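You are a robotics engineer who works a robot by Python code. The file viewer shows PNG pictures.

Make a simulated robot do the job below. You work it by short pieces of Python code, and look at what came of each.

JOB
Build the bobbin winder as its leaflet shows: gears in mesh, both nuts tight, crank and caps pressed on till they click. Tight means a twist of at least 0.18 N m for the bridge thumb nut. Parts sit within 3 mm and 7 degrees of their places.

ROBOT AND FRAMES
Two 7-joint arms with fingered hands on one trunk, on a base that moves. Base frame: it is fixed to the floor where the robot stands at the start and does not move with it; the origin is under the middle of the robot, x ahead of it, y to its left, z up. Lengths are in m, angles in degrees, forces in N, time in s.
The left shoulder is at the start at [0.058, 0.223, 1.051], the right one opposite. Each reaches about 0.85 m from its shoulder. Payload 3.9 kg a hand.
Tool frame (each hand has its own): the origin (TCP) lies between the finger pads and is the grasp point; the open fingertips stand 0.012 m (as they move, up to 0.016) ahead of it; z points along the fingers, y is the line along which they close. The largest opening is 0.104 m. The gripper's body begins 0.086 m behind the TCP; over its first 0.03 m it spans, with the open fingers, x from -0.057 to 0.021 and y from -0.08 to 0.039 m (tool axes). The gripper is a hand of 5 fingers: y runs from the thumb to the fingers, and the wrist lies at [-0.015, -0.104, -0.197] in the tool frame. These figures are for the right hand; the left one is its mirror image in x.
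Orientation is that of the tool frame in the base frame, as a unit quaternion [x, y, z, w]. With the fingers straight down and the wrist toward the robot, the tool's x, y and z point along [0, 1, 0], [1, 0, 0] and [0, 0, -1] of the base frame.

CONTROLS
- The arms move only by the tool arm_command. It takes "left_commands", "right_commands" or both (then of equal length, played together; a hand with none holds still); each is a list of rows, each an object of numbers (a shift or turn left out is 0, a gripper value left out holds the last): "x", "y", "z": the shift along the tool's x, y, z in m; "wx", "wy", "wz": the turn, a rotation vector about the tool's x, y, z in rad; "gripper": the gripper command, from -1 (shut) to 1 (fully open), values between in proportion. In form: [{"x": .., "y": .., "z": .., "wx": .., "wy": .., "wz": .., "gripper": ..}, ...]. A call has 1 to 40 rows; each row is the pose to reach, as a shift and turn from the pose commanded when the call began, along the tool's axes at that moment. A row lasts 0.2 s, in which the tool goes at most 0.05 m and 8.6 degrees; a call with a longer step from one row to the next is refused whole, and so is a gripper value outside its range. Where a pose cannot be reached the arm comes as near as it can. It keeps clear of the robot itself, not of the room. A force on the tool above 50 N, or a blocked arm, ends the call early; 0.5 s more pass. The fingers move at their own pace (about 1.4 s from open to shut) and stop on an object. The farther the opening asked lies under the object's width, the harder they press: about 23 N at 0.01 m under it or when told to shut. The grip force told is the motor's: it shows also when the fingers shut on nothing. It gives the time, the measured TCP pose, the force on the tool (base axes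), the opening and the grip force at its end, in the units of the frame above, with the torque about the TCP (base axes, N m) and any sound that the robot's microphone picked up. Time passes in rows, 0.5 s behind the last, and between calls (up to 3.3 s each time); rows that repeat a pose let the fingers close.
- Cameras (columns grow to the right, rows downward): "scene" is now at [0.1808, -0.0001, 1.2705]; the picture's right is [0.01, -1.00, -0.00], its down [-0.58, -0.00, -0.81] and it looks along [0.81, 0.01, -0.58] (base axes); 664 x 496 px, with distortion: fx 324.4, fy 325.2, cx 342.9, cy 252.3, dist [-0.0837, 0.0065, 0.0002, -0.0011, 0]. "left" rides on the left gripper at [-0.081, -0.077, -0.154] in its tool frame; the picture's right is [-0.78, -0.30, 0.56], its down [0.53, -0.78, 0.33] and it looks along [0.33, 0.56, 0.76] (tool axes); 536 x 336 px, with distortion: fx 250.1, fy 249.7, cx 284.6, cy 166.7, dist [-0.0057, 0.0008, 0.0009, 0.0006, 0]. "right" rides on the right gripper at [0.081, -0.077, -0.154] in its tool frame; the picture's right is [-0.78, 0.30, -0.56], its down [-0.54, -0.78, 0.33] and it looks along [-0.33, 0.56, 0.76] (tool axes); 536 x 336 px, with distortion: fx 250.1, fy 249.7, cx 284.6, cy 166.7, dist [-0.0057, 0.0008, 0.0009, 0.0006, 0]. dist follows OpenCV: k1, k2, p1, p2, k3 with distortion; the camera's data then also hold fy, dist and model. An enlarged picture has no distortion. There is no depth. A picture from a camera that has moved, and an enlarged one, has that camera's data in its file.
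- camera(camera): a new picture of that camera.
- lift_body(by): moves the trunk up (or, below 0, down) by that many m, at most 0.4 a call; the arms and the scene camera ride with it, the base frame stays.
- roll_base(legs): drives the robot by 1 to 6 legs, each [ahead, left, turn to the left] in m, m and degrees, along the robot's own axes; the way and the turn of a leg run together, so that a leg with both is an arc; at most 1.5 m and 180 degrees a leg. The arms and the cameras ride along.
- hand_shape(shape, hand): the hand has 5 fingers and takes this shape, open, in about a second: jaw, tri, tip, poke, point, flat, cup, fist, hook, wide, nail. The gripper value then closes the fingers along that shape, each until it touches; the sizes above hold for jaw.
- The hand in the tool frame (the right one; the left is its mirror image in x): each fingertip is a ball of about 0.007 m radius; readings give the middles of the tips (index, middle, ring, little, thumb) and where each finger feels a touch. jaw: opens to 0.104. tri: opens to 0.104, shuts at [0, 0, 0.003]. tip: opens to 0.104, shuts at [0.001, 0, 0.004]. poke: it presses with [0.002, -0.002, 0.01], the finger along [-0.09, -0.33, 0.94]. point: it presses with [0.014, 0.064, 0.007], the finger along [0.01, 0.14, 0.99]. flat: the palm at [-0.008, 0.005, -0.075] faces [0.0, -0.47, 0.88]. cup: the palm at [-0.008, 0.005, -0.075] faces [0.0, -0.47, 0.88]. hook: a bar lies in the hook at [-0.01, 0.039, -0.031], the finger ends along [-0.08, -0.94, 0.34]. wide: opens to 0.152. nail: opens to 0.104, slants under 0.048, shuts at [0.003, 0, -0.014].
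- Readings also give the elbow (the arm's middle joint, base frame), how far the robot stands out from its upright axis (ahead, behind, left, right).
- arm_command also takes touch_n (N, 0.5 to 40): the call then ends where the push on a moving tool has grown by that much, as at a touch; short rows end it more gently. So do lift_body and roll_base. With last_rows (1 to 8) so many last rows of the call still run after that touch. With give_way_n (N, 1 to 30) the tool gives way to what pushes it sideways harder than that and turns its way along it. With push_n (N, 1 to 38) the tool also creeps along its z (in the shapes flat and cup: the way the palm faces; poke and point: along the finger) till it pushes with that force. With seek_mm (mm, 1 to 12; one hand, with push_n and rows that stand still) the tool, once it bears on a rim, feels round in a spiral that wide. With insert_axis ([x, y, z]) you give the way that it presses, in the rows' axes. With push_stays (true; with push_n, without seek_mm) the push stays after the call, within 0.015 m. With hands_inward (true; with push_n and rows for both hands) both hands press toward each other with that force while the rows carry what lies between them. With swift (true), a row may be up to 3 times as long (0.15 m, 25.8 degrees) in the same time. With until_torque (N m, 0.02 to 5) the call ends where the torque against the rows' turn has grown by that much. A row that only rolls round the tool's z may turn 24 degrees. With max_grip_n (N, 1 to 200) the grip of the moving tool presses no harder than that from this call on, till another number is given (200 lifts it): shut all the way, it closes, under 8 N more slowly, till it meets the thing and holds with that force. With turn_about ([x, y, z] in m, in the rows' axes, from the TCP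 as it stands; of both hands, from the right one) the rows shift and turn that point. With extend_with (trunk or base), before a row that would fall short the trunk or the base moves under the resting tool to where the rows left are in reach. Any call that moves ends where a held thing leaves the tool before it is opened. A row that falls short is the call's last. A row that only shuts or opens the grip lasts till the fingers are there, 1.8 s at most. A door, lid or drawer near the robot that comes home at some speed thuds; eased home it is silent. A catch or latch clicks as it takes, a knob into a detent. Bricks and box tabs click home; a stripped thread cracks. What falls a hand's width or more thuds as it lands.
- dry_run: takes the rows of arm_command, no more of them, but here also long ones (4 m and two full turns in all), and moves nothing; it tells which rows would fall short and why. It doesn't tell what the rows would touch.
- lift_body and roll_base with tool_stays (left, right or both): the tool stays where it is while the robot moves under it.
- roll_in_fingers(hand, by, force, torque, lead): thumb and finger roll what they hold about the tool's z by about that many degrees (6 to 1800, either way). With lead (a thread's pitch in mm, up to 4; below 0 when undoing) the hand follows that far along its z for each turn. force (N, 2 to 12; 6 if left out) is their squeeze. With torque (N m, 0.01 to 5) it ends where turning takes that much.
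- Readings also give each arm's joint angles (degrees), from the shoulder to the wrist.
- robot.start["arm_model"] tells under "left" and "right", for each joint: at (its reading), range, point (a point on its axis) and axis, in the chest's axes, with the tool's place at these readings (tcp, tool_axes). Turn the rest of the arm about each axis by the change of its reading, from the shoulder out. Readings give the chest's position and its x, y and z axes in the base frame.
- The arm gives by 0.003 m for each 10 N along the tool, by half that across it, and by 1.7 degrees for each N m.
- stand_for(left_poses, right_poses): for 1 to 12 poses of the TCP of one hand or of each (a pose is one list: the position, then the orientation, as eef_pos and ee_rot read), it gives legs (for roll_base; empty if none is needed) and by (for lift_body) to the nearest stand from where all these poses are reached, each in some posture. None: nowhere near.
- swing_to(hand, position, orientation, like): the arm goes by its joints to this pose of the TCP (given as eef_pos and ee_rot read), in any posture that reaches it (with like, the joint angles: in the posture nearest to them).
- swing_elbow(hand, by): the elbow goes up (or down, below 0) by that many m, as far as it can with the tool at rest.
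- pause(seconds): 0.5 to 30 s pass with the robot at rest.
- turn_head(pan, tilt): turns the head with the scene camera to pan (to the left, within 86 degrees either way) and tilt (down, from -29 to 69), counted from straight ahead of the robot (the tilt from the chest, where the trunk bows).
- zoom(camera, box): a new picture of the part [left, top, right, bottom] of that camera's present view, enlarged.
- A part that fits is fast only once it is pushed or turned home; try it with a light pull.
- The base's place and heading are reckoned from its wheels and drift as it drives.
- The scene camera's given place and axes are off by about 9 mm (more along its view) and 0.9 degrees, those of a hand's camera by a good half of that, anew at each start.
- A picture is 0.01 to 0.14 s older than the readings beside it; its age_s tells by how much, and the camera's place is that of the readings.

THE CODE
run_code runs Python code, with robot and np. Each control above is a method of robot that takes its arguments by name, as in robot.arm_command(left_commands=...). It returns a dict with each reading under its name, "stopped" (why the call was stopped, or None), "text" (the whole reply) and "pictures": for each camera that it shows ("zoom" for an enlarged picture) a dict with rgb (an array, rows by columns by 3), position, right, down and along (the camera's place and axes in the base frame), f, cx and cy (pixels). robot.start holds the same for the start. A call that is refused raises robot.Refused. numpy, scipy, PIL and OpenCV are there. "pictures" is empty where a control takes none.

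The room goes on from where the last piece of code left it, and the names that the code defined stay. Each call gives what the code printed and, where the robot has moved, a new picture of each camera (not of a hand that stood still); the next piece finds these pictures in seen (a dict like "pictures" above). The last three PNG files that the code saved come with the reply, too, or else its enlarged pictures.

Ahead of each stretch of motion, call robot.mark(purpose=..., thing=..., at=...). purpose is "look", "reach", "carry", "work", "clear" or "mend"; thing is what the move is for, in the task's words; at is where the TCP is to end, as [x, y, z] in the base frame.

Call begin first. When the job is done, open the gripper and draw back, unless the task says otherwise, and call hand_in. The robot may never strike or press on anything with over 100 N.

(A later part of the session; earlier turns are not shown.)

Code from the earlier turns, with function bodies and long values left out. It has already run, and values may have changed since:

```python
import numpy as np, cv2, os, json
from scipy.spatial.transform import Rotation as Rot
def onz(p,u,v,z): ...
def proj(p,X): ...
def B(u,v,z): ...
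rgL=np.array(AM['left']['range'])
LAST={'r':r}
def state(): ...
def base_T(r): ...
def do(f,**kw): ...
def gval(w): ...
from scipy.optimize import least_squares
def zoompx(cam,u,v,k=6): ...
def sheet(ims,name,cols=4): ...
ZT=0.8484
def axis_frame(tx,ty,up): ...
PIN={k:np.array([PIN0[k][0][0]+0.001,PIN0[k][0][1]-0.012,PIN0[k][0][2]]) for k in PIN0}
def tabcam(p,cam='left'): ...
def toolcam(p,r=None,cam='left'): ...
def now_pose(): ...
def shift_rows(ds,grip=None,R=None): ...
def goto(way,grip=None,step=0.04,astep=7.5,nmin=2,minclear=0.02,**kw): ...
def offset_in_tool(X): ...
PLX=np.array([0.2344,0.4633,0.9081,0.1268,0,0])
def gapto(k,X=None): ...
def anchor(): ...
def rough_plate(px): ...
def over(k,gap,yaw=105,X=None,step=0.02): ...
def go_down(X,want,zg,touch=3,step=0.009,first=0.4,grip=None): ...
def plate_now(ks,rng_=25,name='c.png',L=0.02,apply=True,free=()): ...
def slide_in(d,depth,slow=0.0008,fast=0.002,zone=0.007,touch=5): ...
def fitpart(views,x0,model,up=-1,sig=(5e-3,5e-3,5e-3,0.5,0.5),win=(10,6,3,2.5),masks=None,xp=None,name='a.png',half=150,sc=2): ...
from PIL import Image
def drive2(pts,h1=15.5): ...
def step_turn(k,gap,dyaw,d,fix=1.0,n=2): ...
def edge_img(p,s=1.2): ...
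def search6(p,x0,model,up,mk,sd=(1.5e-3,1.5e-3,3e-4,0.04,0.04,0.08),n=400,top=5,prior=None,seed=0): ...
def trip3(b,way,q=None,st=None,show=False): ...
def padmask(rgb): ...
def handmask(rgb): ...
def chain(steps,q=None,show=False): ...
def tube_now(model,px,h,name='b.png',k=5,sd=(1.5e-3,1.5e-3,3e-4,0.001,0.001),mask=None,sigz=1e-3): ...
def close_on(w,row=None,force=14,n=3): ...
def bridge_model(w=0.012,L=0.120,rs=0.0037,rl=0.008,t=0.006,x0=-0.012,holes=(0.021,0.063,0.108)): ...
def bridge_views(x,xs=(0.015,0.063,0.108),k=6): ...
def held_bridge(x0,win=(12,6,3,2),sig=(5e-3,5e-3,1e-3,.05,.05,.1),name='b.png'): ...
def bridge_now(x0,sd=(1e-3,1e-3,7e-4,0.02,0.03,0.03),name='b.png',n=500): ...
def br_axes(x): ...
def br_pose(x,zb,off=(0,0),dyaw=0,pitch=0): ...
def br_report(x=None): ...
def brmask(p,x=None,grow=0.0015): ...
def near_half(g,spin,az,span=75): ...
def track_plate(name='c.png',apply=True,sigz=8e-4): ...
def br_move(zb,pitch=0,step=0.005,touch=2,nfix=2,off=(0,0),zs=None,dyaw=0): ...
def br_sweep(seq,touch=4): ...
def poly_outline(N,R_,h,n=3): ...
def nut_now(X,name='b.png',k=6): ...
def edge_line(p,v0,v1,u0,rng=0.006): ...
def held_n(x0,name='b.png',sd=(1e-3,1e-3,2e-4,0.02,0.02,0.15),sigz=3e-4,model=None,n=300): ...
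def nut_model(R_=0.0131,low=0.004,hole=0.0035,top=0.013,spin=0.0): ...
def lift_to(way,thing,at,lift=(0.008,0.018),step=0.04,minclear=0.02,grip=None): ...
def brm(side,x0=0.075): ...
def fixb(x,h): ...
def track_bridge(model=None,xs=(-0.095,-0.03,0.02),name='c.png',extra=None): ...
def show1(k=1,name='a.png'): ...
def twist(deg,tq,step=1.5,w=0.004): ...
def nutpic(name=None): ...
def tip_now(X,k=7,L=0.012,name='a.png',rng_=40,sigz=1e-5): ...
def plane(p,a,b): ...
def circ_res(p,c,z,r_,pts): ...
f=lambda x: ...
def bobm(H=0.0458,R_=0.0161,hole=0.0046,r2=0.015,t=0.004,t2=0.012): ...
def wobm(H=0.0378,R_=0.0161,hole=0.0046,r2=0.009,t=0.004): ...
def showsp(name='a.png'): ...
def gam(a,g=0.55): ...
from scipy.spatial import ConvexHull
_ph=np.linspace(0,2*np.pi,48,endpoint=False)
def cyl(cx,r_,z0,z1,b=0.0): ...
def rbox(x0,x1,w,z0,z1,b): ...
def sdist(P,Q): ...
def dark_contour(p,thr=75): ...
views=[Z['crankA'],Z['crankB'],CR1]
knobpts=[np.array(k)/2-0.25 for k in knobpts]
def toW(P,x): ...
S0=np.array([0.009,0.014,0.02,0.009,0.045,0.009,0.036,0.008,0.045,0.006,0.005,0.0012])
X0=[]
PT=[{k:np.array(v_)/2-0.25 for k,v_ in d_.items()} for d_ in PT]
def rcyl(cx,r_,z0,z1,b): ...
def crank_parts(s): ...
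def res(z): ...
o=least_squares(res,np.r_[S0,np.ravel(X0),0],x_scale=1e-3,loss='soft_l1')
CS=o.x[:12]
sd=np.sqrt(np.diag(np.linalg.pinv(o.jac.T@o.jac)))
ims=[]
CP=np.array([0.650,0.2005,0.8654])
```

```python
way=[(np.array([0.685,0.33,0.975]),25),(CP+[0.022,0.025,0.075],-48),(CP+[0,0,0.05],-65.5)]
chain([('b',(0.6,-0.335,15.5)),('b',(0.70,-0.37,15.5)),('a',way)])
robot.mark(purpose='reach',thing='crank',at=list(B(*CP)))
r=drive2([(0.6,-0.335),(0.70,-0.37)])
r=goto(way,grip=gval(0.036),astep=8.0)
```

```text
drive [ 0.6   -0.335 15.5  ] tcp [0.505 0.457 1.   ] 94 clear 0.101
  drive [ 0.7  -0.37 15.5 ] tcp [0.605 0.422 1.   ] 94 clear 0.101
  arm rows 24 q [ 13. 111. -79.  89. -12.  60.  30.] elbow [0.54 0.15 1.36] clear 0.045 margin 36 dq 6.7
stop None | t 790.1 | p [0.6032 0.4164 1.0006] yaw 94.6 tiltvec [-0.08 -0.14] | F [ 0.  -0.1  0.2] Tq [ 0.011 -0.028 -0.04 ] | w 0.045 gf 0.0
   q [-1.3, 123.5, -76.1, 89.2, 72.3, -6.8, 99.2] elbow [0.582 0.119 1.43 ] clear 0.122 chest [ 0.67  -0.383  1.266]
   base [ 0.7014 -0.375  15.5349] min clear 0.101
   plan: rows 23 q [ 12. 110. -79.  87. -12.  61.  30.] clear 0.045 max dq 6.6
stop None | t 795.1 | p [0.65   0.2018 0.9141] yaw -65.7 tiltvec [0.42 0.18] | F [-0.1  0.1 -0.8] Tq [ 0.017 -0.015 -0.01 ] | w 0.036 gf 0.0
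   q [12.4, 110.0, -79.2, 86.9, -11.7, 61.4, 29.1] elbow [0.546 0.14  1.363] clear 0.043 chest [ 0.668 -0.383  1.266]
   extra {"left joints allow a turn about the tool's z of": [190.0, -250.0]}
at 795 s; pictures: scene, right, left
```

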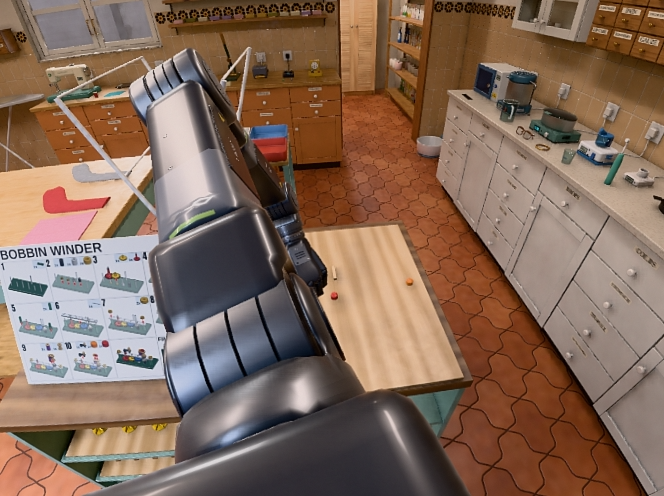

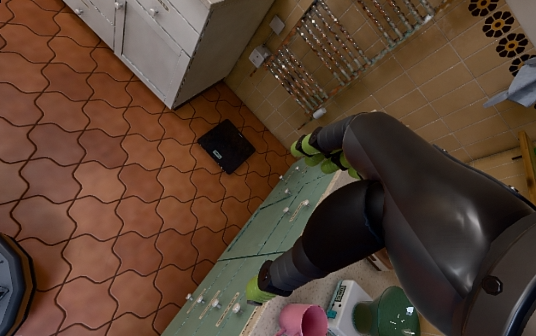

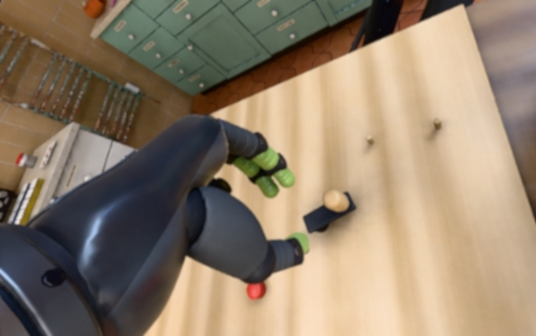

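```python
def local_F(x,up):
    e1,e2,ax=axis_frame(x[3],x[4],up);sp=x[5];return np.stack([e1*np.cos(sp)+e2*np.sin(sp),-e1*np.sin(sp)+e2*np.cos(sp),ax],1)
def sil_model(parts,x,p,up,front=('knob',),ds=0.0009,use=None):
    F=local_F(x,up);H={n:proj(p,x[:3]+P@F.T) for n,P in parts.items()};Ps=[];Ts=[]
    for n,P in parts.items():
        if use and n not in use: continue
        vi=ConvexHull(H[n]).vertices;A=P[np.r_[vi,vi[0]]];s=np.r_[0,np.cumsum(np.linalg.norm(np.diff(A,axis=0),axis=1))];ss=np.arange(ds/2,s[-1],ds)
        f=lambda t:np.stack([np.interp(t%s[-1],s,A[:,i]) for i in range(3)],1)
        Q=f(ss);T=f(ss+0.0004)-f(ss-0.0004);T/=np.linalg.norm(T,axis=1)[:,None];uv=proj(p,x[:3]+Q@F.T);ok=np.ones(len(Q),bool)
        for m in parts:
            if m!=n and n not in front: ok&=sdist(H[m],uv)>3
        Ps.append(Q[ok]);Ts.append(T[ok])
    return [('p',np.vstack(Ps),np.vstack(Ts))]
CSD=np.array([0.009,0.012,0.016,0.009,0.041,0.009,0.032,0.008,0.042,0.005,0.004,0.0045])
v=tabcam(robot.camera(camera='left')['pictures']['left'])
a=onz(v,335,199,ZT+0.042);b=onz(v,315,221,ZT+0.016);print(a,b,np.degrees(np.arctan2(*(a-b)[1::-1])))
x=np.r_[b[:2],ZT,0,0,np.radians(204.5)]
p=tabcam(zoompx('left',330,212,6));mk=padmask(p['rgb']);CR2=p
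m=sil_model(crank_parts(CSD),x,p,1)
x=search6(p,x,m,1,mk,sd=(2e-3,2e-3,3e-4,0.001,0.001,0.03),n=400,top=3)
m=sil_model(crank_parts(CSD),x,p,1)
XC=fitpart([p],x,m,up=1,sig=(5e-3,5e-3,1e-3,1e-3,1e-3,.1),win=(4,2.5),half=None,name='a.png',masks=[mk],xp=np.r_[x[:2],ZT,0,0,x[5]])
print(XC,offset_in_tool(XC[:3])*1e3)
```

```text
[0.6163 0.1912 0.8904] [0.6476 0.2027 0.8644] -159.7743400455528
   search [np.float64(0.923), np.float64(0.923), np.float64(0.923)]
fit [650.2 202.3 848.3] tilt/spin [ -0.   0. 204.] sd [0.1 0.1 0.3] [0.1 0.1 0.1] med px 0.35 224
[ 0.6502  0.2023  0.8483 -0.0001  0.0001  3.561 ] [ 0.9277  0.9905 65.9472]
at 795 s; pictures: a.png
```

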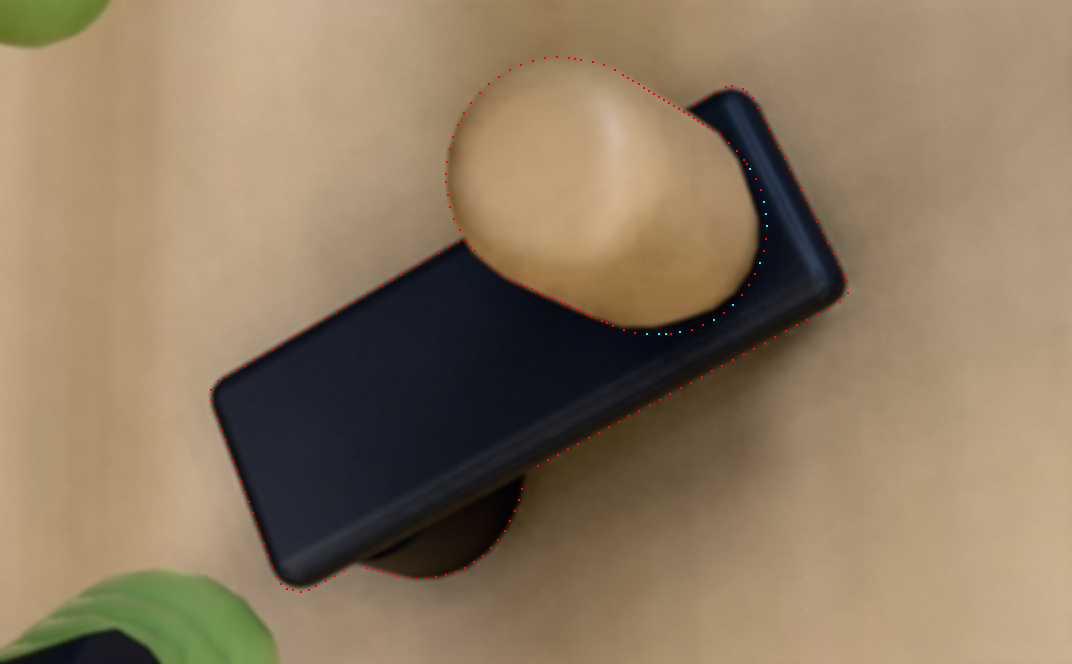

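```python
WC=(0.0035,-0.0008)
r=go_down(XC[:3],WC,XC[2]+0.0178,touch=3,step=0.011)
def held_c(x0,name='b.png',sd=(1e-3,1e-3,4e-4,0.01,0.01,0.02),sig=(5e-3,5e-3,1.5e-3,.1,.1,.1),n=300,mask=None):
    v=toolcam(robot.camera(camera='left')['pictures']['left']);x0=np.array(x0,float);F=local_F(x0,-1)
    p=toolcam(zoompx('left',*proj(v,x0[:3]+F@[0.016,0,0.016])[0],4.5));mk=(mask or padmask)(p['rgb']);LAST['held']=p
    Tm=thumbmask(p);mk=mk|Tm
    m=sil_model(crank_parts(CSD),x0,p,-1);x=search6(p,x0,m,-1,mk,sd=sd,n=n,top=3);m=sil_model(crank_parts(CSD),x,p,-1)
    return fitpart([p],x,m,sig=sig,win=(3,2),half=None,sc=2,name=name,masks=[mk],xp=np.r_[x[:2],x0[2],x[3:]])
def thumbmask(p):
    t=np.array(state()['left_fingertips'][4]);pts=[t,t+[0,-0.006,-0.02],t+[0,-0.014,-0.045]];m=np.zeros(p['rgb'].shape[:2],np.uint8)
    for a,b in zip(pts[:-1],pts[1:]):
        for s in np.linspace(0,1,6):
            c=a+(b-a)*s;uv=proj(p,c)[0];rr=p['f']*0.0085/np.linalg.norm(c-p['position']);cv2.circle(m,(int(uv[0]),int(uv[1])),int(rr),1,-1)
    return m>0
o=offset_in_tool(XC[:3]);print(o*1e3, axis_frame(0,0,-1))
RAW=held_c(np.r_[o,0,0,np.pi],sig=(5e-3,5e-3,1.5e-3,.005,.005,.1),sd=(1e-3,1e-3,4e-4,0.002,0.002,0.02))
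```

```text
stop None | t 797.5 | p [0.646  0.1984 0.8664] yaw -65.7 tiltvec [0.36 0.03] | F [-0.8 -0.2 -0.3] Tq [-0.009 -0.004 -0.01 ] | w 0.036 gf 0.0
   q [11.8, 103.2, -81.2, 82.5, -11.1, 58.6, 26.6] elbow [0.554 0.154 1.321] clear 0.05 chest [ 0.668 -0.383  1.266]
   extra {"left joints allow a turn about the tool's z of": [190.0, -90.0]}
[ 5.5803  0.3559 18.9439] (array([1., 0., 0.]), array([0., 1., 0.]), array([ 0.,  0., -1.]))
   search [np.float64(0.933), np.float64(0.933), np.float64(0.93)]
fit [ 5.8 -0.3 18.1] tilt/spin [  0.   -0.2 180.2] sd [0.2 0.2 0.3] [0.2 0.2 0.2] med px 0.34 199
at 798 s; pictures: scene, left, b.png
```

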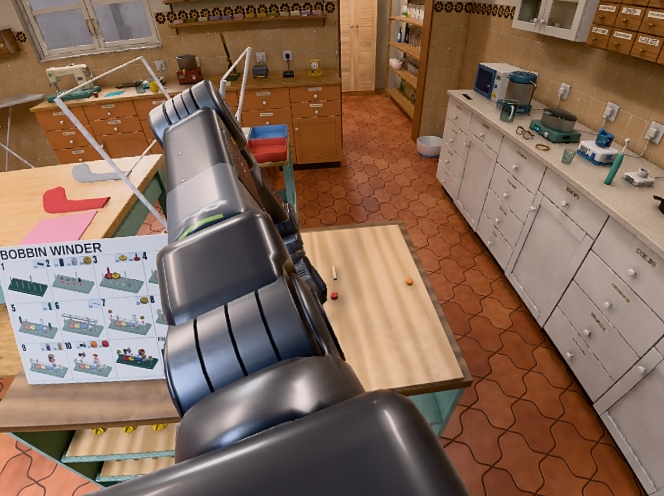

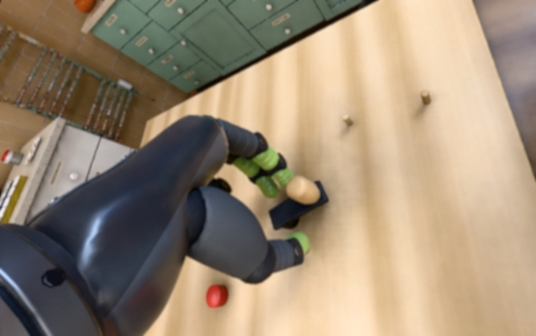

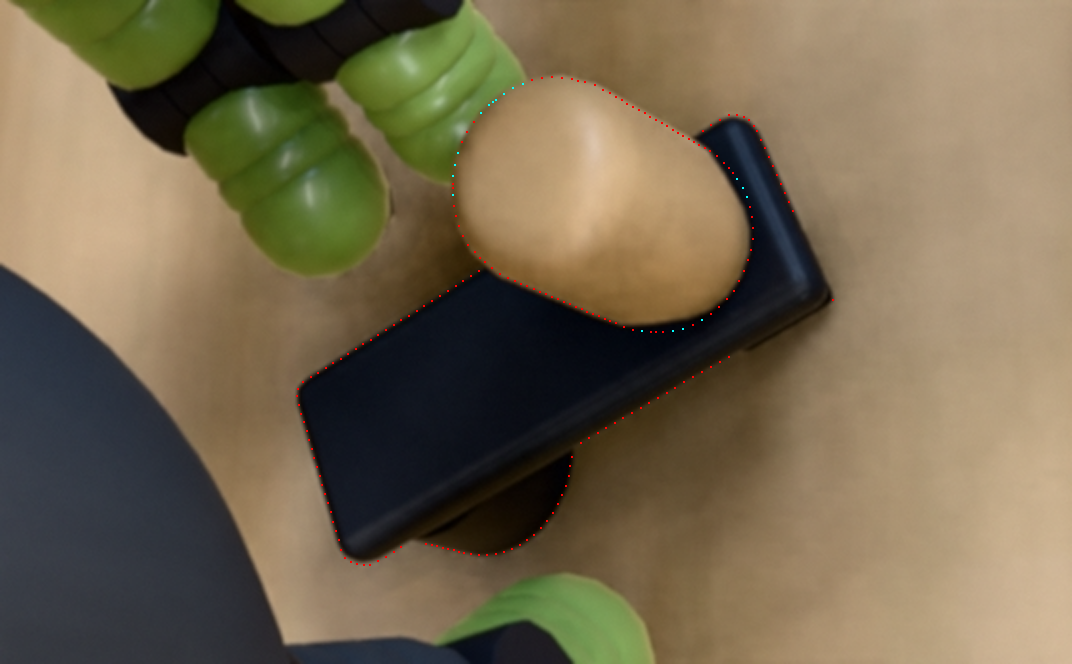

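```python
r=close_on(0.009,dict(x=float(RAW[0]-WC[0]),y=float(RAW[1]-WC[1]),z=float(RAW[2]-0.0171)),force=12,n=2)
t=r['left_touch'];assert t[0] and t[1] and t[4],t
RAW=held_c(np.r_[WC,0.0171,0,0,np.pi])
```

```text
stop None | t 799.2 | p [0.649  0.1988 0.8661] yaw -65.6 tiltvec [ 0.26 -0.01] | F [-0.3  0.5 -0.5] Tq [ 0.017 -0.015 -0.01 ] | w 0.0165 gf 11.5
   q [11.8, 103.0, -80.7, 82.4, -11.5, 58.5, 27.3] elbow [0.556 0.152 1.319] clear 0.052 chest [ 0.668 -0.383  1.266]
   extra {'left_mean force': [0.13, -0.17, 0.08], 'left_touch': [[-0.0089, 0.0081, 0.0032], [0.0083, 0.0078, 0.0034], None, None, [-0.0001, -0.01, 0.0021]], 'right_mean force': [-0.22, -0.05, 0.19], "left joints allow a turn about the tool's z of": [190.0, -90.0]}
   tips [[-0.0098, 0.0135, 0.0031], [0.008, 0.0134, 0.0033], [0.0248, -0.0079, -0.0616], [0.0366, -0.0062, -0.0679], [0.0, -0.0151, 0.002]]
   search [np.float64(0.682), np.float64(0.682), np.float64(0.673)]
fit [ 2.4 -2.4 16.7] tilt/spin [  1.6   0.1 180.1] sd [0.2 0.2 0.3] [0.3 0.2 0.3] med px 0.38 165
at 799 s; pictures: scene, left, b.png
```

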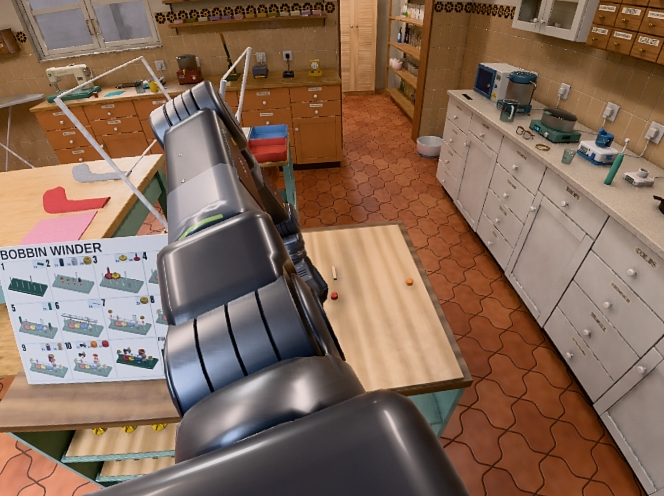

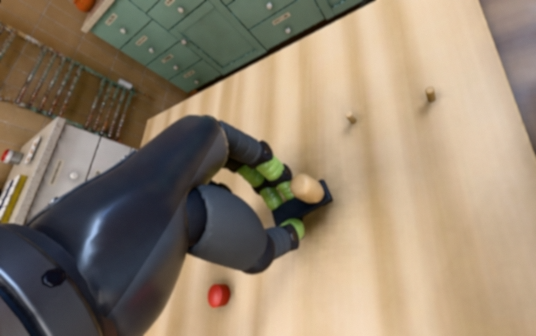

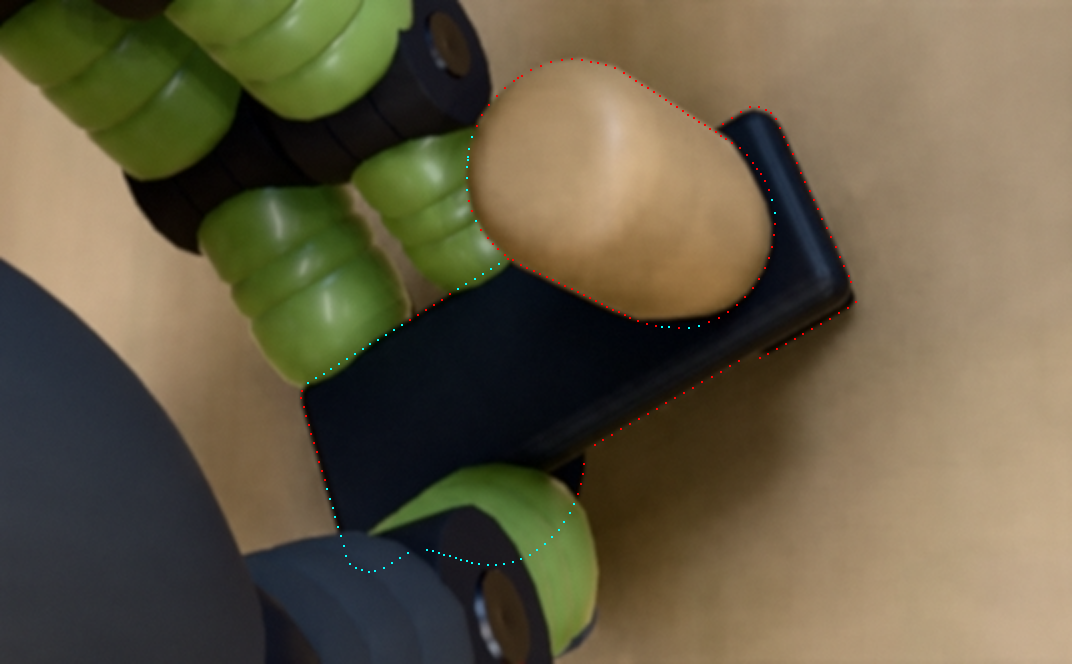

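```python
robot.mark(purpose='carry',thing='crank',at=list(B(PIN[2][0],PIN[2][1],0.94)))
r=do('arm_command',left_commands=shift_rows([(0,0,0.007),(0,0,0.018),(0,0,0.03)]))
t=r['left_touch'];assert t[0] and t[1] and t[4] and r['left_gripper_width']>0.013,t
RAW=held_c(RAW)
assert abs(RAW[2]-0.017)<0.002 and np.hypot(*RAW[3:5])<0.1
bu,bv,_=base_T(state())
way=[(CP+[0.02,0.025,0.07],-48),(np.array([0.685,0.33,0.98]),25),(np.array([bu-0.10,bv+0.787,1.003]),97)]
r=goto(way,astep=8.0)
t=r['left_touch'];assert t[0] and t[1] and t[4],t
RAW=held_c(RAW)
assert abs(RAW[2]-0.017)<0.003 and np.hypot(*RAW[3:5])<0.15
r=drive2([(0.6,-0.332),(0.272,-0.322)])
pc=robot.camera(camera='left')['pictures']['left']
Image.fromarray(pc['rgb']).resize((1072,672),Image.LANCZOS).save('a.png')
v=tabcam(pc)
for k in PIN: print(k, proj(v,PIN[k]).round(1))
```

```text
stop None | t 800.4 | p [0.6494 0.1993 0.8959] yaw -65.5 tiltvec [0.42 0.18] | F [0.1 0.1 0.5] Tq [ 0.035 -0.007  0.   ] | w 0.0159 gf 11.8
   q [11.9, 107.5, -79.8, 85.7, -11.4, 59.9, 28.2] elbow [0.551 0.145 1.345] clear 0.045 chest [ 0.668 -0.383  1.266]
   extra {'left_touch': [[-0.0096, 0.0074, 0.004], [0.0087, 0.0081, 0.0031], None, None, [-0.0003, -0.009, 0.0027]], "left joints allow a turn about the tool's z of": [190.0, -90.0]}
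   search [np.float64(0.686), np.float64(0.684), np.float64(0.68)]
fit [ 2.7 -2.5 16.6] tilt/spin [  1.6   1.1 179.4] sd [0.2 0.2 0.3] [0.3 0.2 0.3] med px 0.36 165
   plan: rows 23 q [  4. 124. -77.  91.  71. -12. 100.] clear 0.046 max dq 5.2
stop None | t 805.6 | p [0.6034 0.4118 1.0023] yaw 96.9 tiltvec [-0.31  0.27] | F [ 0.8 -0.8 -0.6] Tq [0.002 0.022 0.04 ] | w 0.0164 gf 12.1
   q [4.6, 123.8, -76.6, 91.5, 69.5, -13.0, 100.5] elbow [0.565 0.114 1.433] clear 0.123 chest [ 0.669 -0.382  1.267]
   extra {'left_touch': [[-0.0087, 0.009, 0.0034], [0.0088, 0.008, 0.0026], None, None, [-0.0009, -0.01, 0.0021]], "left joints allow a turn about the tool's z of": [110.0, -110.0]}
   search [np.float64(0.687), np.float64(0.684), np.float64(0.681)]
fit [ 3.  -2.5 16.5] tilt/spin [  0.9   0.9 179.4] sd [0.2 0.2 0.4] [0.3 0.2 0.3] med px 0.28 163
stop None | t 809.4 | p [0.175  0.4653 1.0012] yaw 96.8 tiltvec [-0.3 -0.2] | F [ 0.2  0.9 -0.5] Tq [-0.013  0.005 -0.04 ] | w 0.0161 gf 12.1
   q [3.2, 123.9, -76.2, 91.3, 71.5, -12.1, 99.3] elbow [0.142 0.17  1.434] clear 0.109 chest [ 0.239 -0.326  1.266]
   extra {'left_touch': [[-0.0078, 0.0081, 0.0033], [0.0099, 0.0085, 0.0031], None, None, [0.0013, -0.0101, 0.0024]]}
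   base [ 0.2722 -0.3174 15.5349] min clear 0.099
1 [[294.4 250.2]]
2 [[340.1 234.4]]
3 [[370.  213.7]]
4 [[410.4 192.3]]
5 [[456.8 173.6]]
6 [[514.2 132.7]]
7 [[375.8 142. ]]
at 809 s; pictures: scene, right, left, b.png, a.png
```

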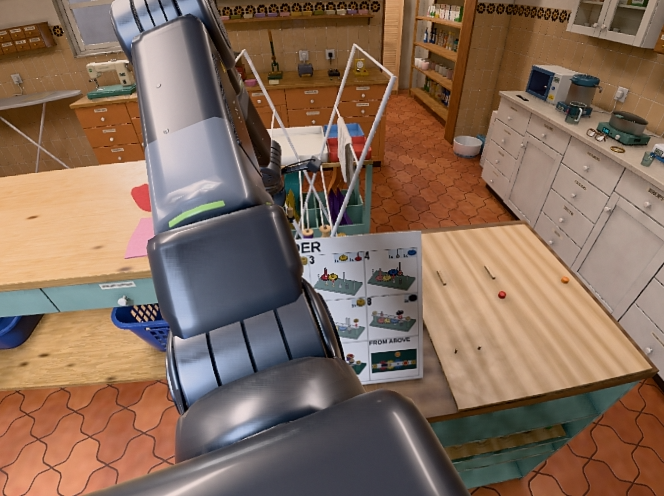

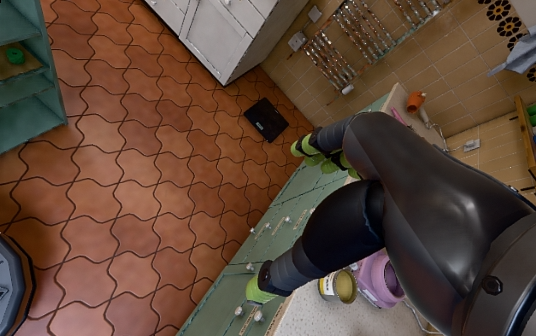

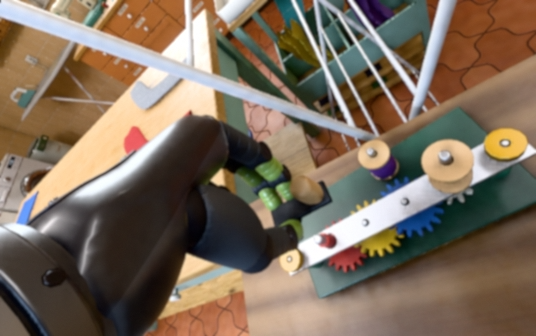

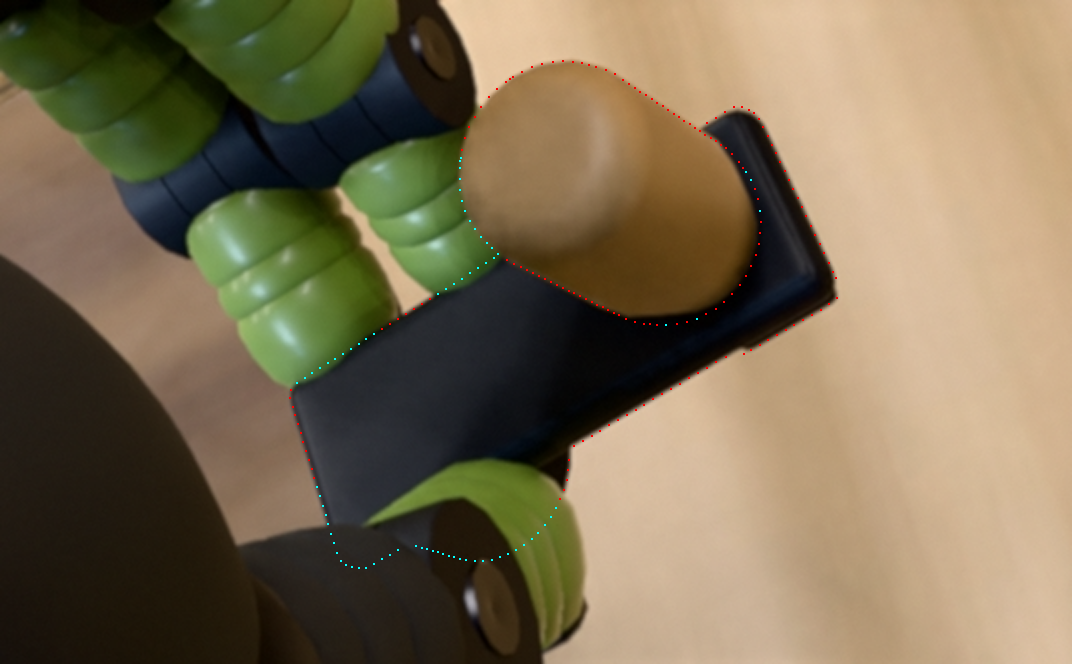

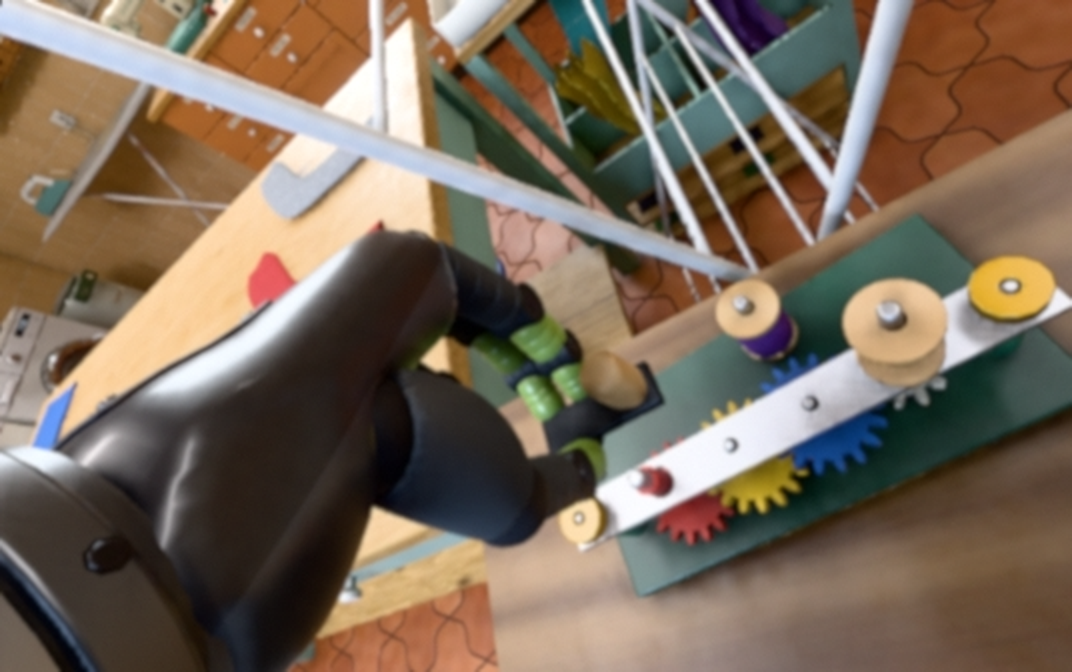

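```python
rough_plate({6:(505,143),1:(289,259.5),7:(370.5,151.5)})
x=plate_now([1,3,4,6,7],L=0.001,rng_=15,name=None)
anchor()
ST=tip_now(np.r_[PIN[2][:2],0.935],L=0.007,rng_=30);print(ST,(ST[:2]-PIN[2][:2])*1e3)
p=LAST['tipp'];uv=proj(p,ST)[0]
for z_ in (0.931,0.932,0.933,0.934,0.935,0.936): print(z_,((onz(p,*uv,z_)[:2]-PIN[2][:2])*1e3).round(2))
RAW=held_c(RAW);HELD=RAW[:5].copy()
print(PLX)
```

```text
rough [0.2296 0.4624] 7.2882357239825275
   plate [0.2297 0.4628 0.9102] row 7.27 tilt [ 0.01 -0.06] moved [0.1 0.4 0.3] resid [-0.3  0.2  0.3 -0.8  0.2  0.1 -0.1  0.2 -0.1  0.3  0.4 -0.   0.1 -0.3] 
   reframed: base [ 0.2753 -0.3118 15.0622] tcp [0.1845 0.4717 1.0012]
fit [175.5 461.6 935. ] tilt/spin [-0. -0.] sd [0.1 0.1 0. ] [0. 0.] med px 0.59 70
[0.1755 0.4616 0.935 ] [-1.1707  0.359 ]
0.931 [-3.03  1.38]
0.932 [-2.56  1.12]
0.933 [-2.1   0.87]
0.934 [-1.63  0.61]
0.935 [-1.17  0.36]
0.936 [-0.71  0.1 ]
   search [np.float64(0.672), np.float64(0.668), np.float64(0.661)]
fit [ 3.2 -2.5 16.6] tilt/spin [  0.2   0.3 180.2] sd [0.2 0.2 0.4] [0.4 0.2 0.4] med px 0.36 151
[0.2392 0.4687 0.9102 0.1187 0.     0.    ]
at 809 s; pictures: a.png, b.png
```

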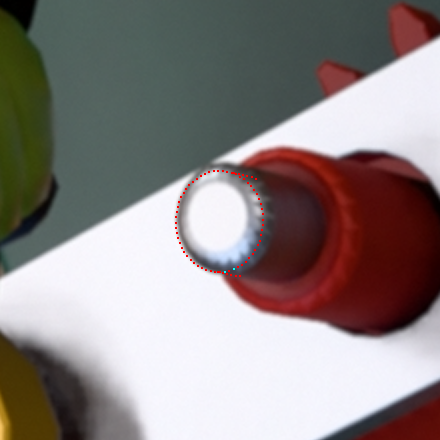

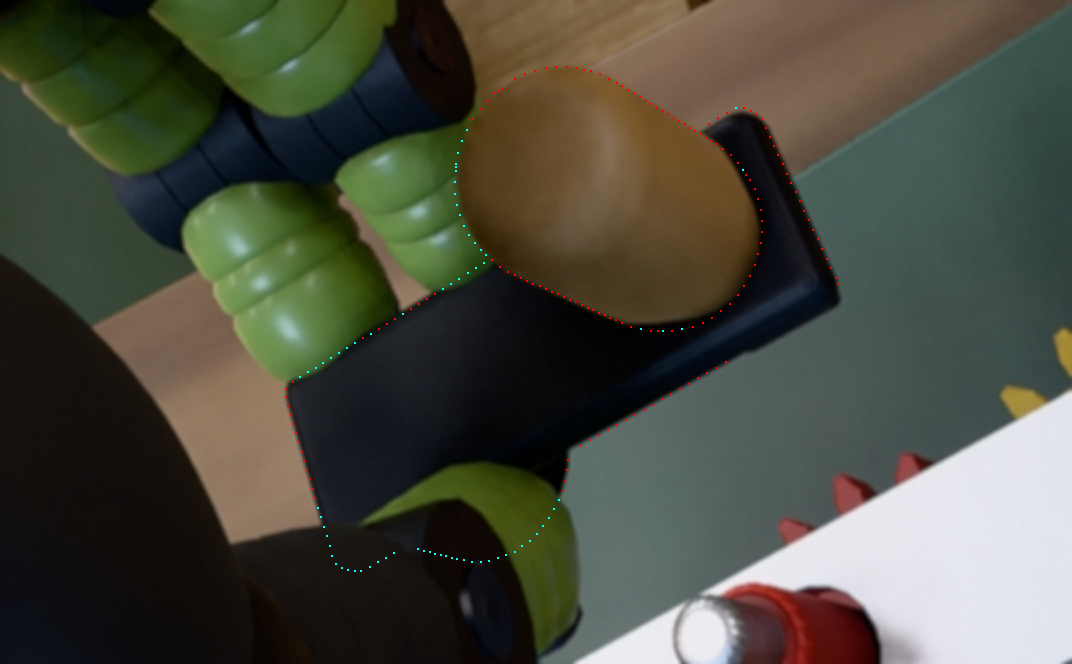

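```python
STL=np.array([-0.0007,0.0003,0.936-PIN[2][2]]);STL[2]=0.936-(0.9102-0.016)
yawC=np.degrees(PLX[3])+90+(np.degrees(RAW[5])-180)
r=over(2,0.005,yaw=yawC,X=PIN[2]+STL,step=0.015)
pc=robot.camera(camera='left')['pictures']['left'];v=tabcam(pc)
for k in (1,3,4,6,7): print(k, proj(v,PIN[k]).round(1))
x=plate_now([3,4,7],L=0.001,rng_=15,name='c.png')
RAW=held_c(RAW);HELD=RAW[:5].copy()
d=gapto(2,PIN[2]+STL)
```

```text
plan: rows 6 q [ 17. 118. -84.  92.  53. -19. 112.] clear 0.082 max dq 4.6
stop None | t 811.0 | p [0.178  0.4643 0.9561] yaw 96.8 tiltvec [0.28 0.31] | F [-0.3 -1.  -0.5] Tq [-0.05 -0.01 -0.02] | w 0.0152 gf 12.2
   q [17.3, 117.6, -84.2, 91.4, 52.9, -18.0, 110.8] elbow [0.11  0.184 1.395] clear 0.083 chest [ 0.243 -0.32   1.266]
   extra {'left_touch': [[-0.0092, 0.0077, 0.0033], [0.0088, 0.0076, 0.003], None, None, [-0.001, -0.0103, 0.0029]], "left joints allow a turn about the tool's z of": [110.0, -120.0]}
1 [[266.3 245.5]]
3 [[351.5 202.8]]
4 [[397.5 177.2]]
6 [[518.8 102.5]]
7 [[359.3 121.3]]
   plate [0.2389 0.469  0.9103] row 6.66 tilt [ 0.05 -0.01] moved [-0.3  0.3  0.1] resid [-0.3  0.1  0.1 -0.6  0.2  0.6  0.5 -0.2  0.3 -0. ] 
   search [np.float64(0.642), np.float64(0.633), np.float64(0.627)]
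fit [ 2.5 -2.4 16.6] tilt/spin [  0.4   1.1 179.7] sd [0.2 0.2 0.3] [0.4 0.2 0.4] med px 0.32 150
   pin - part (mm) [-0.88 -0.09 -4.73] lean [0.6 0.4]
at 811 s; pictures: scene, left, c.png, b.png
```

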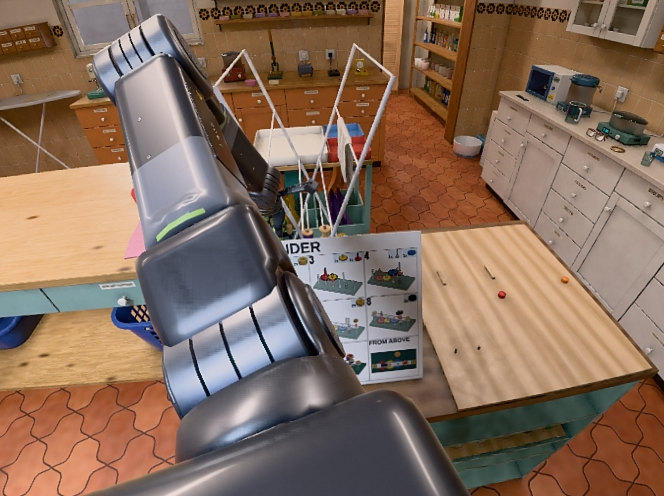

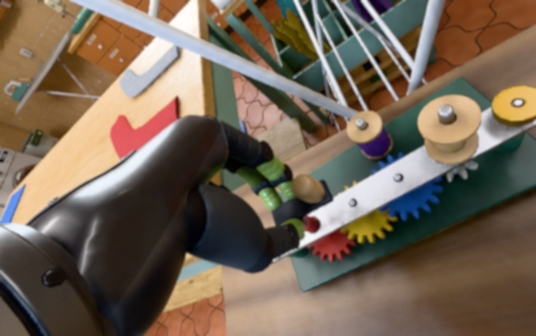

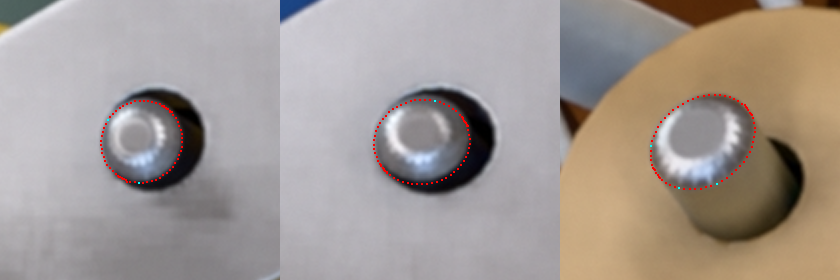

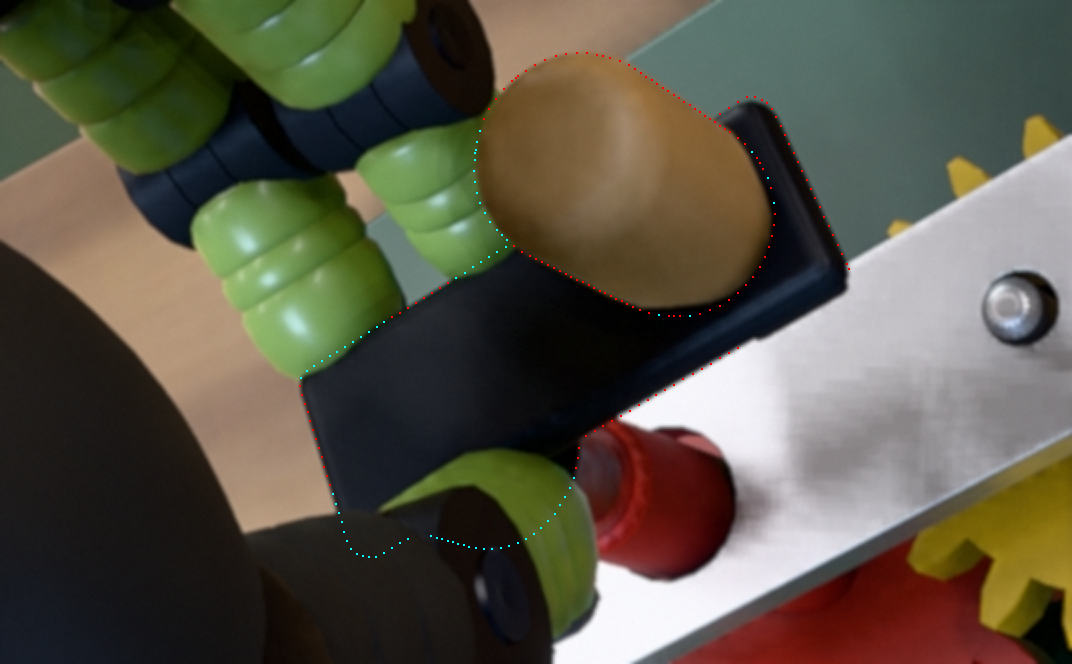

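```python
r=step_turn(2,0.002,0,d)
x=plate_now([3,4,7],L=0.001,rng_=15,name=None)
RAW=held_c(RAW,name=None);HELD=RAW[:5].copy()
d=gapto(2,PIN[2]+STL)
assert np.hypot(*d[:2])<0.002
z0=now_pose()[0][2]
r=slide_in(d*[0.8,0.8,1],0.014,zone=0.005,fast=0.0015,touch=3.0)
print('sank',(z0-now_pose()[0][2])*1e3, r['left_fingertips'])
x=plate_now([3,4,7],L=0.001,rng_=15,name=None)
RAW=held_c(RAW);HELD=RAW[:5].copy()
d=gapto(2,PIN[2]+STL)
```

```text
stop None | t 811.8 | p [0.1774 0.4631 0.9545] yaw 96.8 tiltvec [1.02 0.62] | F [ 0.3  0.2 -0.6] Tq [ 0.03   0.034 -0.02 ] | w 0.0152 gf 12.3
   q [19.5, 117.4, -85.8, 91.4, 50.5, -18.1, 112.5] elbow [0.107 0.183 1.392] clear 0.081 chest [ 0.242 -0.32   1.266]
   extra {'left_touch': [[-0.0084, 0.0086, 0.004], [0.0092, 0.0084, 0.0034], None, None, [-0.0007, -0.0104, 0.0024]], "left joints allow a turn about the tool's z of": [110.0, -120.0]}
   plate [0.2381 0.4696 0.9108] row 6.61 tilt [ 0.08 -0.01] moved [-0.8  0.5  0.5] resid [-0.3  0.4 -0.2 -1.7  0.7  0.8  1.1 -0.1  0.5 -0. ] 
   search [np.float64(0.656), np.float64(0.654), np.float64(0.651)]
fit [ 2.4 -2.5 16.5] tilt/spin [  0.6   1.1 179.6] sd [0.2 0.2 0.4] [0.3 0.2 0.3] med px 0.31 157
   pin - part (mm) [ 0.08 -0.24 -2.49] lean [-0.   0.1]
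stop stopped in row 15 (left hand): the force on the tool changed by as much as was asked; the commanded pose now lies on the row's line, as far along as the tool got | t 815.5 | p [0.1781 0.4644 0.9401] yaw 96.8 tiltvec [1.02 0.62] | F [0.3 0.3 0.8] Tq [ 0.004 -0.009 -0.01 ] | w 0.0151 gf 11.9
   q [21.8, 115.2, -87.6, 90.3, 47.7, -19.0, 114.3] elbow [0.105 0.185 1.379] clear 0.073 chest [ 0.243 -0.32   1.266]
   extra {'left_touch': [[-0.0092, 0.0088, 0.0032], [0.009, 0.0079, 0.0032], None, None, [0.0003, -0.0097, 0.0035]], "left joints allow a turn about the tool's z of": [100.0, -120.0], 'stopped in row 15 (left hand)': "the force on the tool changed by as much as was asked; the commanded pose now lies on the row's line, as far along as the tool got"}
sank 15.854783248175131 [[-0.009, 0.0112, 0.0029], [0.0081, 0.0125, 0.0042], [0.0247, -0.0037, -0.0656], [0.0377, -0.0046, -0.0709], [-0.0001, -0.0159, 0.0037]]
   plate [0.2369 0.4679 0.9103] row 6.89 tilt [ 0.1  -0.03] moved [-1.2 -1.7 -0.5] resid [-0.9  0.2  0.2 -1.1  0.5  0.9  0.5  0.5  0.6 -0.2] 
   search [np.float64(0.669), np.float64(0.664), np.float64(0.664)]
fit [ 2.7 -2.8 16.4] tilt/spin [  0.8   0.7 180.3] sd [0.2 0.2 0.4] [0.3 0.2 0.3] med px 0.41 161
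   pin - part (mm) [-0.21 -0.62 12.71] lean [-0.4  0.4]
at 816 s; pictures: scene, left, b.png
```

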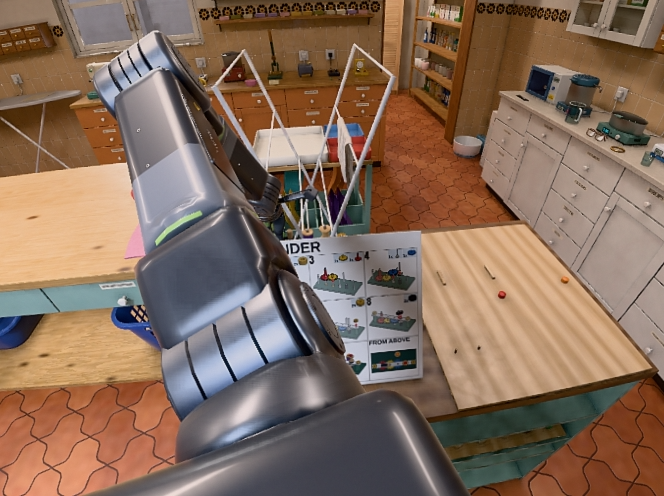

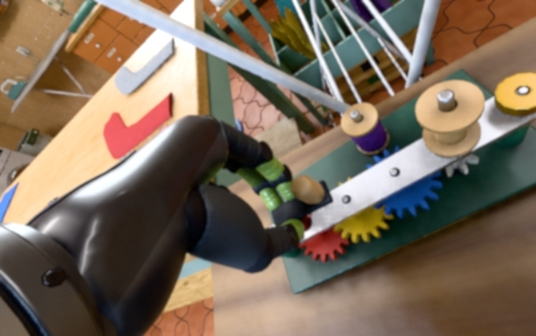

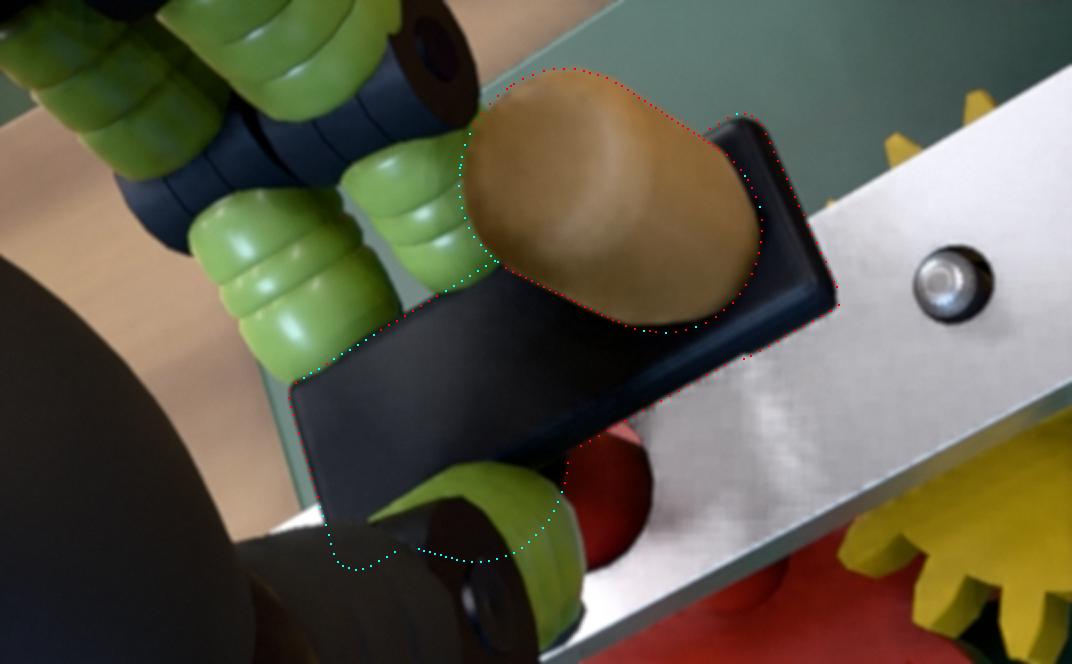

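```python
robot.mark(purpose='work',thing='crank',at=list(B(*(now_pose()[0]-[0,0,0.004]))))
r=do('arm_command',left_commands=[dict(gripper=gval(0.004))]*2,max_grip_n=24)
z0=now_pose()[0][2]
r=do('arm_command',left_commands=shift_rows([(0,0,-0.0008*i) for i in range(1,12)]),touch_n=18)
print('sank',(z0-now_pose()[0][2])*1e3, r['left_fingertips']);print(r['text'][-400:])
x=plate_now([3,4,7],L=0.001,rng_=15,name=None)
RAW=held_c(RAW,sd=(1e-3,1e-3,1.2e-3,0.02,0.02,0.02),n=500);HELD=RAW[:5].copy()
d=gapto(2,PIN[2]+STL)
```

```text
stop None | t 816.2 | p [0.1781 0.4643 0.9398] yaw 96.8 tiltvec [1.02 0.62] | F [ 0.2 -0.7  1.6] Tq [ 0.026 -0.011  0.03 ] | w 0.0143 gf 23.2
   q [21.8, 115.2, -87.6, 90.3, 47.7, -19.0, 114.3] elbow [0.105 0.185 1.379] clear 0.073 chest [ 0.243 -0.32   1.266]
   extra {'left_mean force': [-0.29, 0.09, 1.13], 'left_touch': [[-0.0093, 0.0085, 0.0031], [0.0089, 0.0077, 0.003], None, None, [0.0003, -0.0096, 0.0016]], 'right_mean force': [-0.15, -0.26, 0.09], "left joints allow a turn about the tool's z of": [100.0, -120.0]}
stop None | t 818.7 | p [0.1764 0.4649 0.9384] yaw 96.8 tiltvec [1.19 0.9 ] | F [ 1.7  0.  11.9] Tq [ 0.004 -0.009  0.02 ] | w 0.0141 gf 22.7
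   q [22.9, 114.6, -88.5, 89.8, 46.4, -19.3, 115.2] elbow [0.106 0.188 1.372] clear 0.069 chest [ 0.242 -0.324  1.266]
   extra {'left_touch': [[-0.0081, 0.0086, 0.0033], [0.0106, 0.0076, 0.0032], None, None, [0.0, -0.0097, 0.0014]], "left joints allow a turn about the tool's z of": [100.0, -120.0], 'heard': 'snap'}
sank 1.644094100507476 [[-0.0083, 0.0126, 0.0033], [0.01, 0.0123, 0.0032], [0.0247, -0.0037, -0.0656], [0.0377, -0.0046, -0.0709], [-0.0002, -0.0148, 0.0028]]
t_elbow: [0.18, -1.2959, 1.3151]
left joints allow a turn about the tool's z of: [100.0, -120.0]
trunk travel left (down, up): [-0.38, 0.012]
robot x, y, heading: [0.2683, -0.7545, -7.0]
stands out: [0.407, 0.312, 0.83, 0.612]
chest position: [0.2328, -0.7533, 1.2655]
chest axes: [[0.9923, -0.1242, 0.0007], [0.1242, 0.9923, 0.0012], [-0.0008, -0.0011, 1.0]]
head pan, tilt: [68.0, 39.9]
heard: snap
   plate [0.2381 0.4685 0.9102] row 6.84 tilt [ 0.   -0.01] moved [ 1.1  0.7 -0.1] resid [ 0.  -0.6  0.3  0.4 -0.3  0.2  0.3 -0.1  0.  -0.1] 
   search [np.float64(0.639), np.float64(0.631), np.float64(0.626)]
fit [ 3.4 -2.4 15.2] tilt/spin [  0.9   1.1 179.1] sd [0.2 0.2 0.4] [0.3 0.2 0.3] med px 0.25 152
   pin - part (mm) [ 0.37 -0.61 13.36] lean [-0.1  0. ]
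at 819 s; pictures: scene, b.png
```

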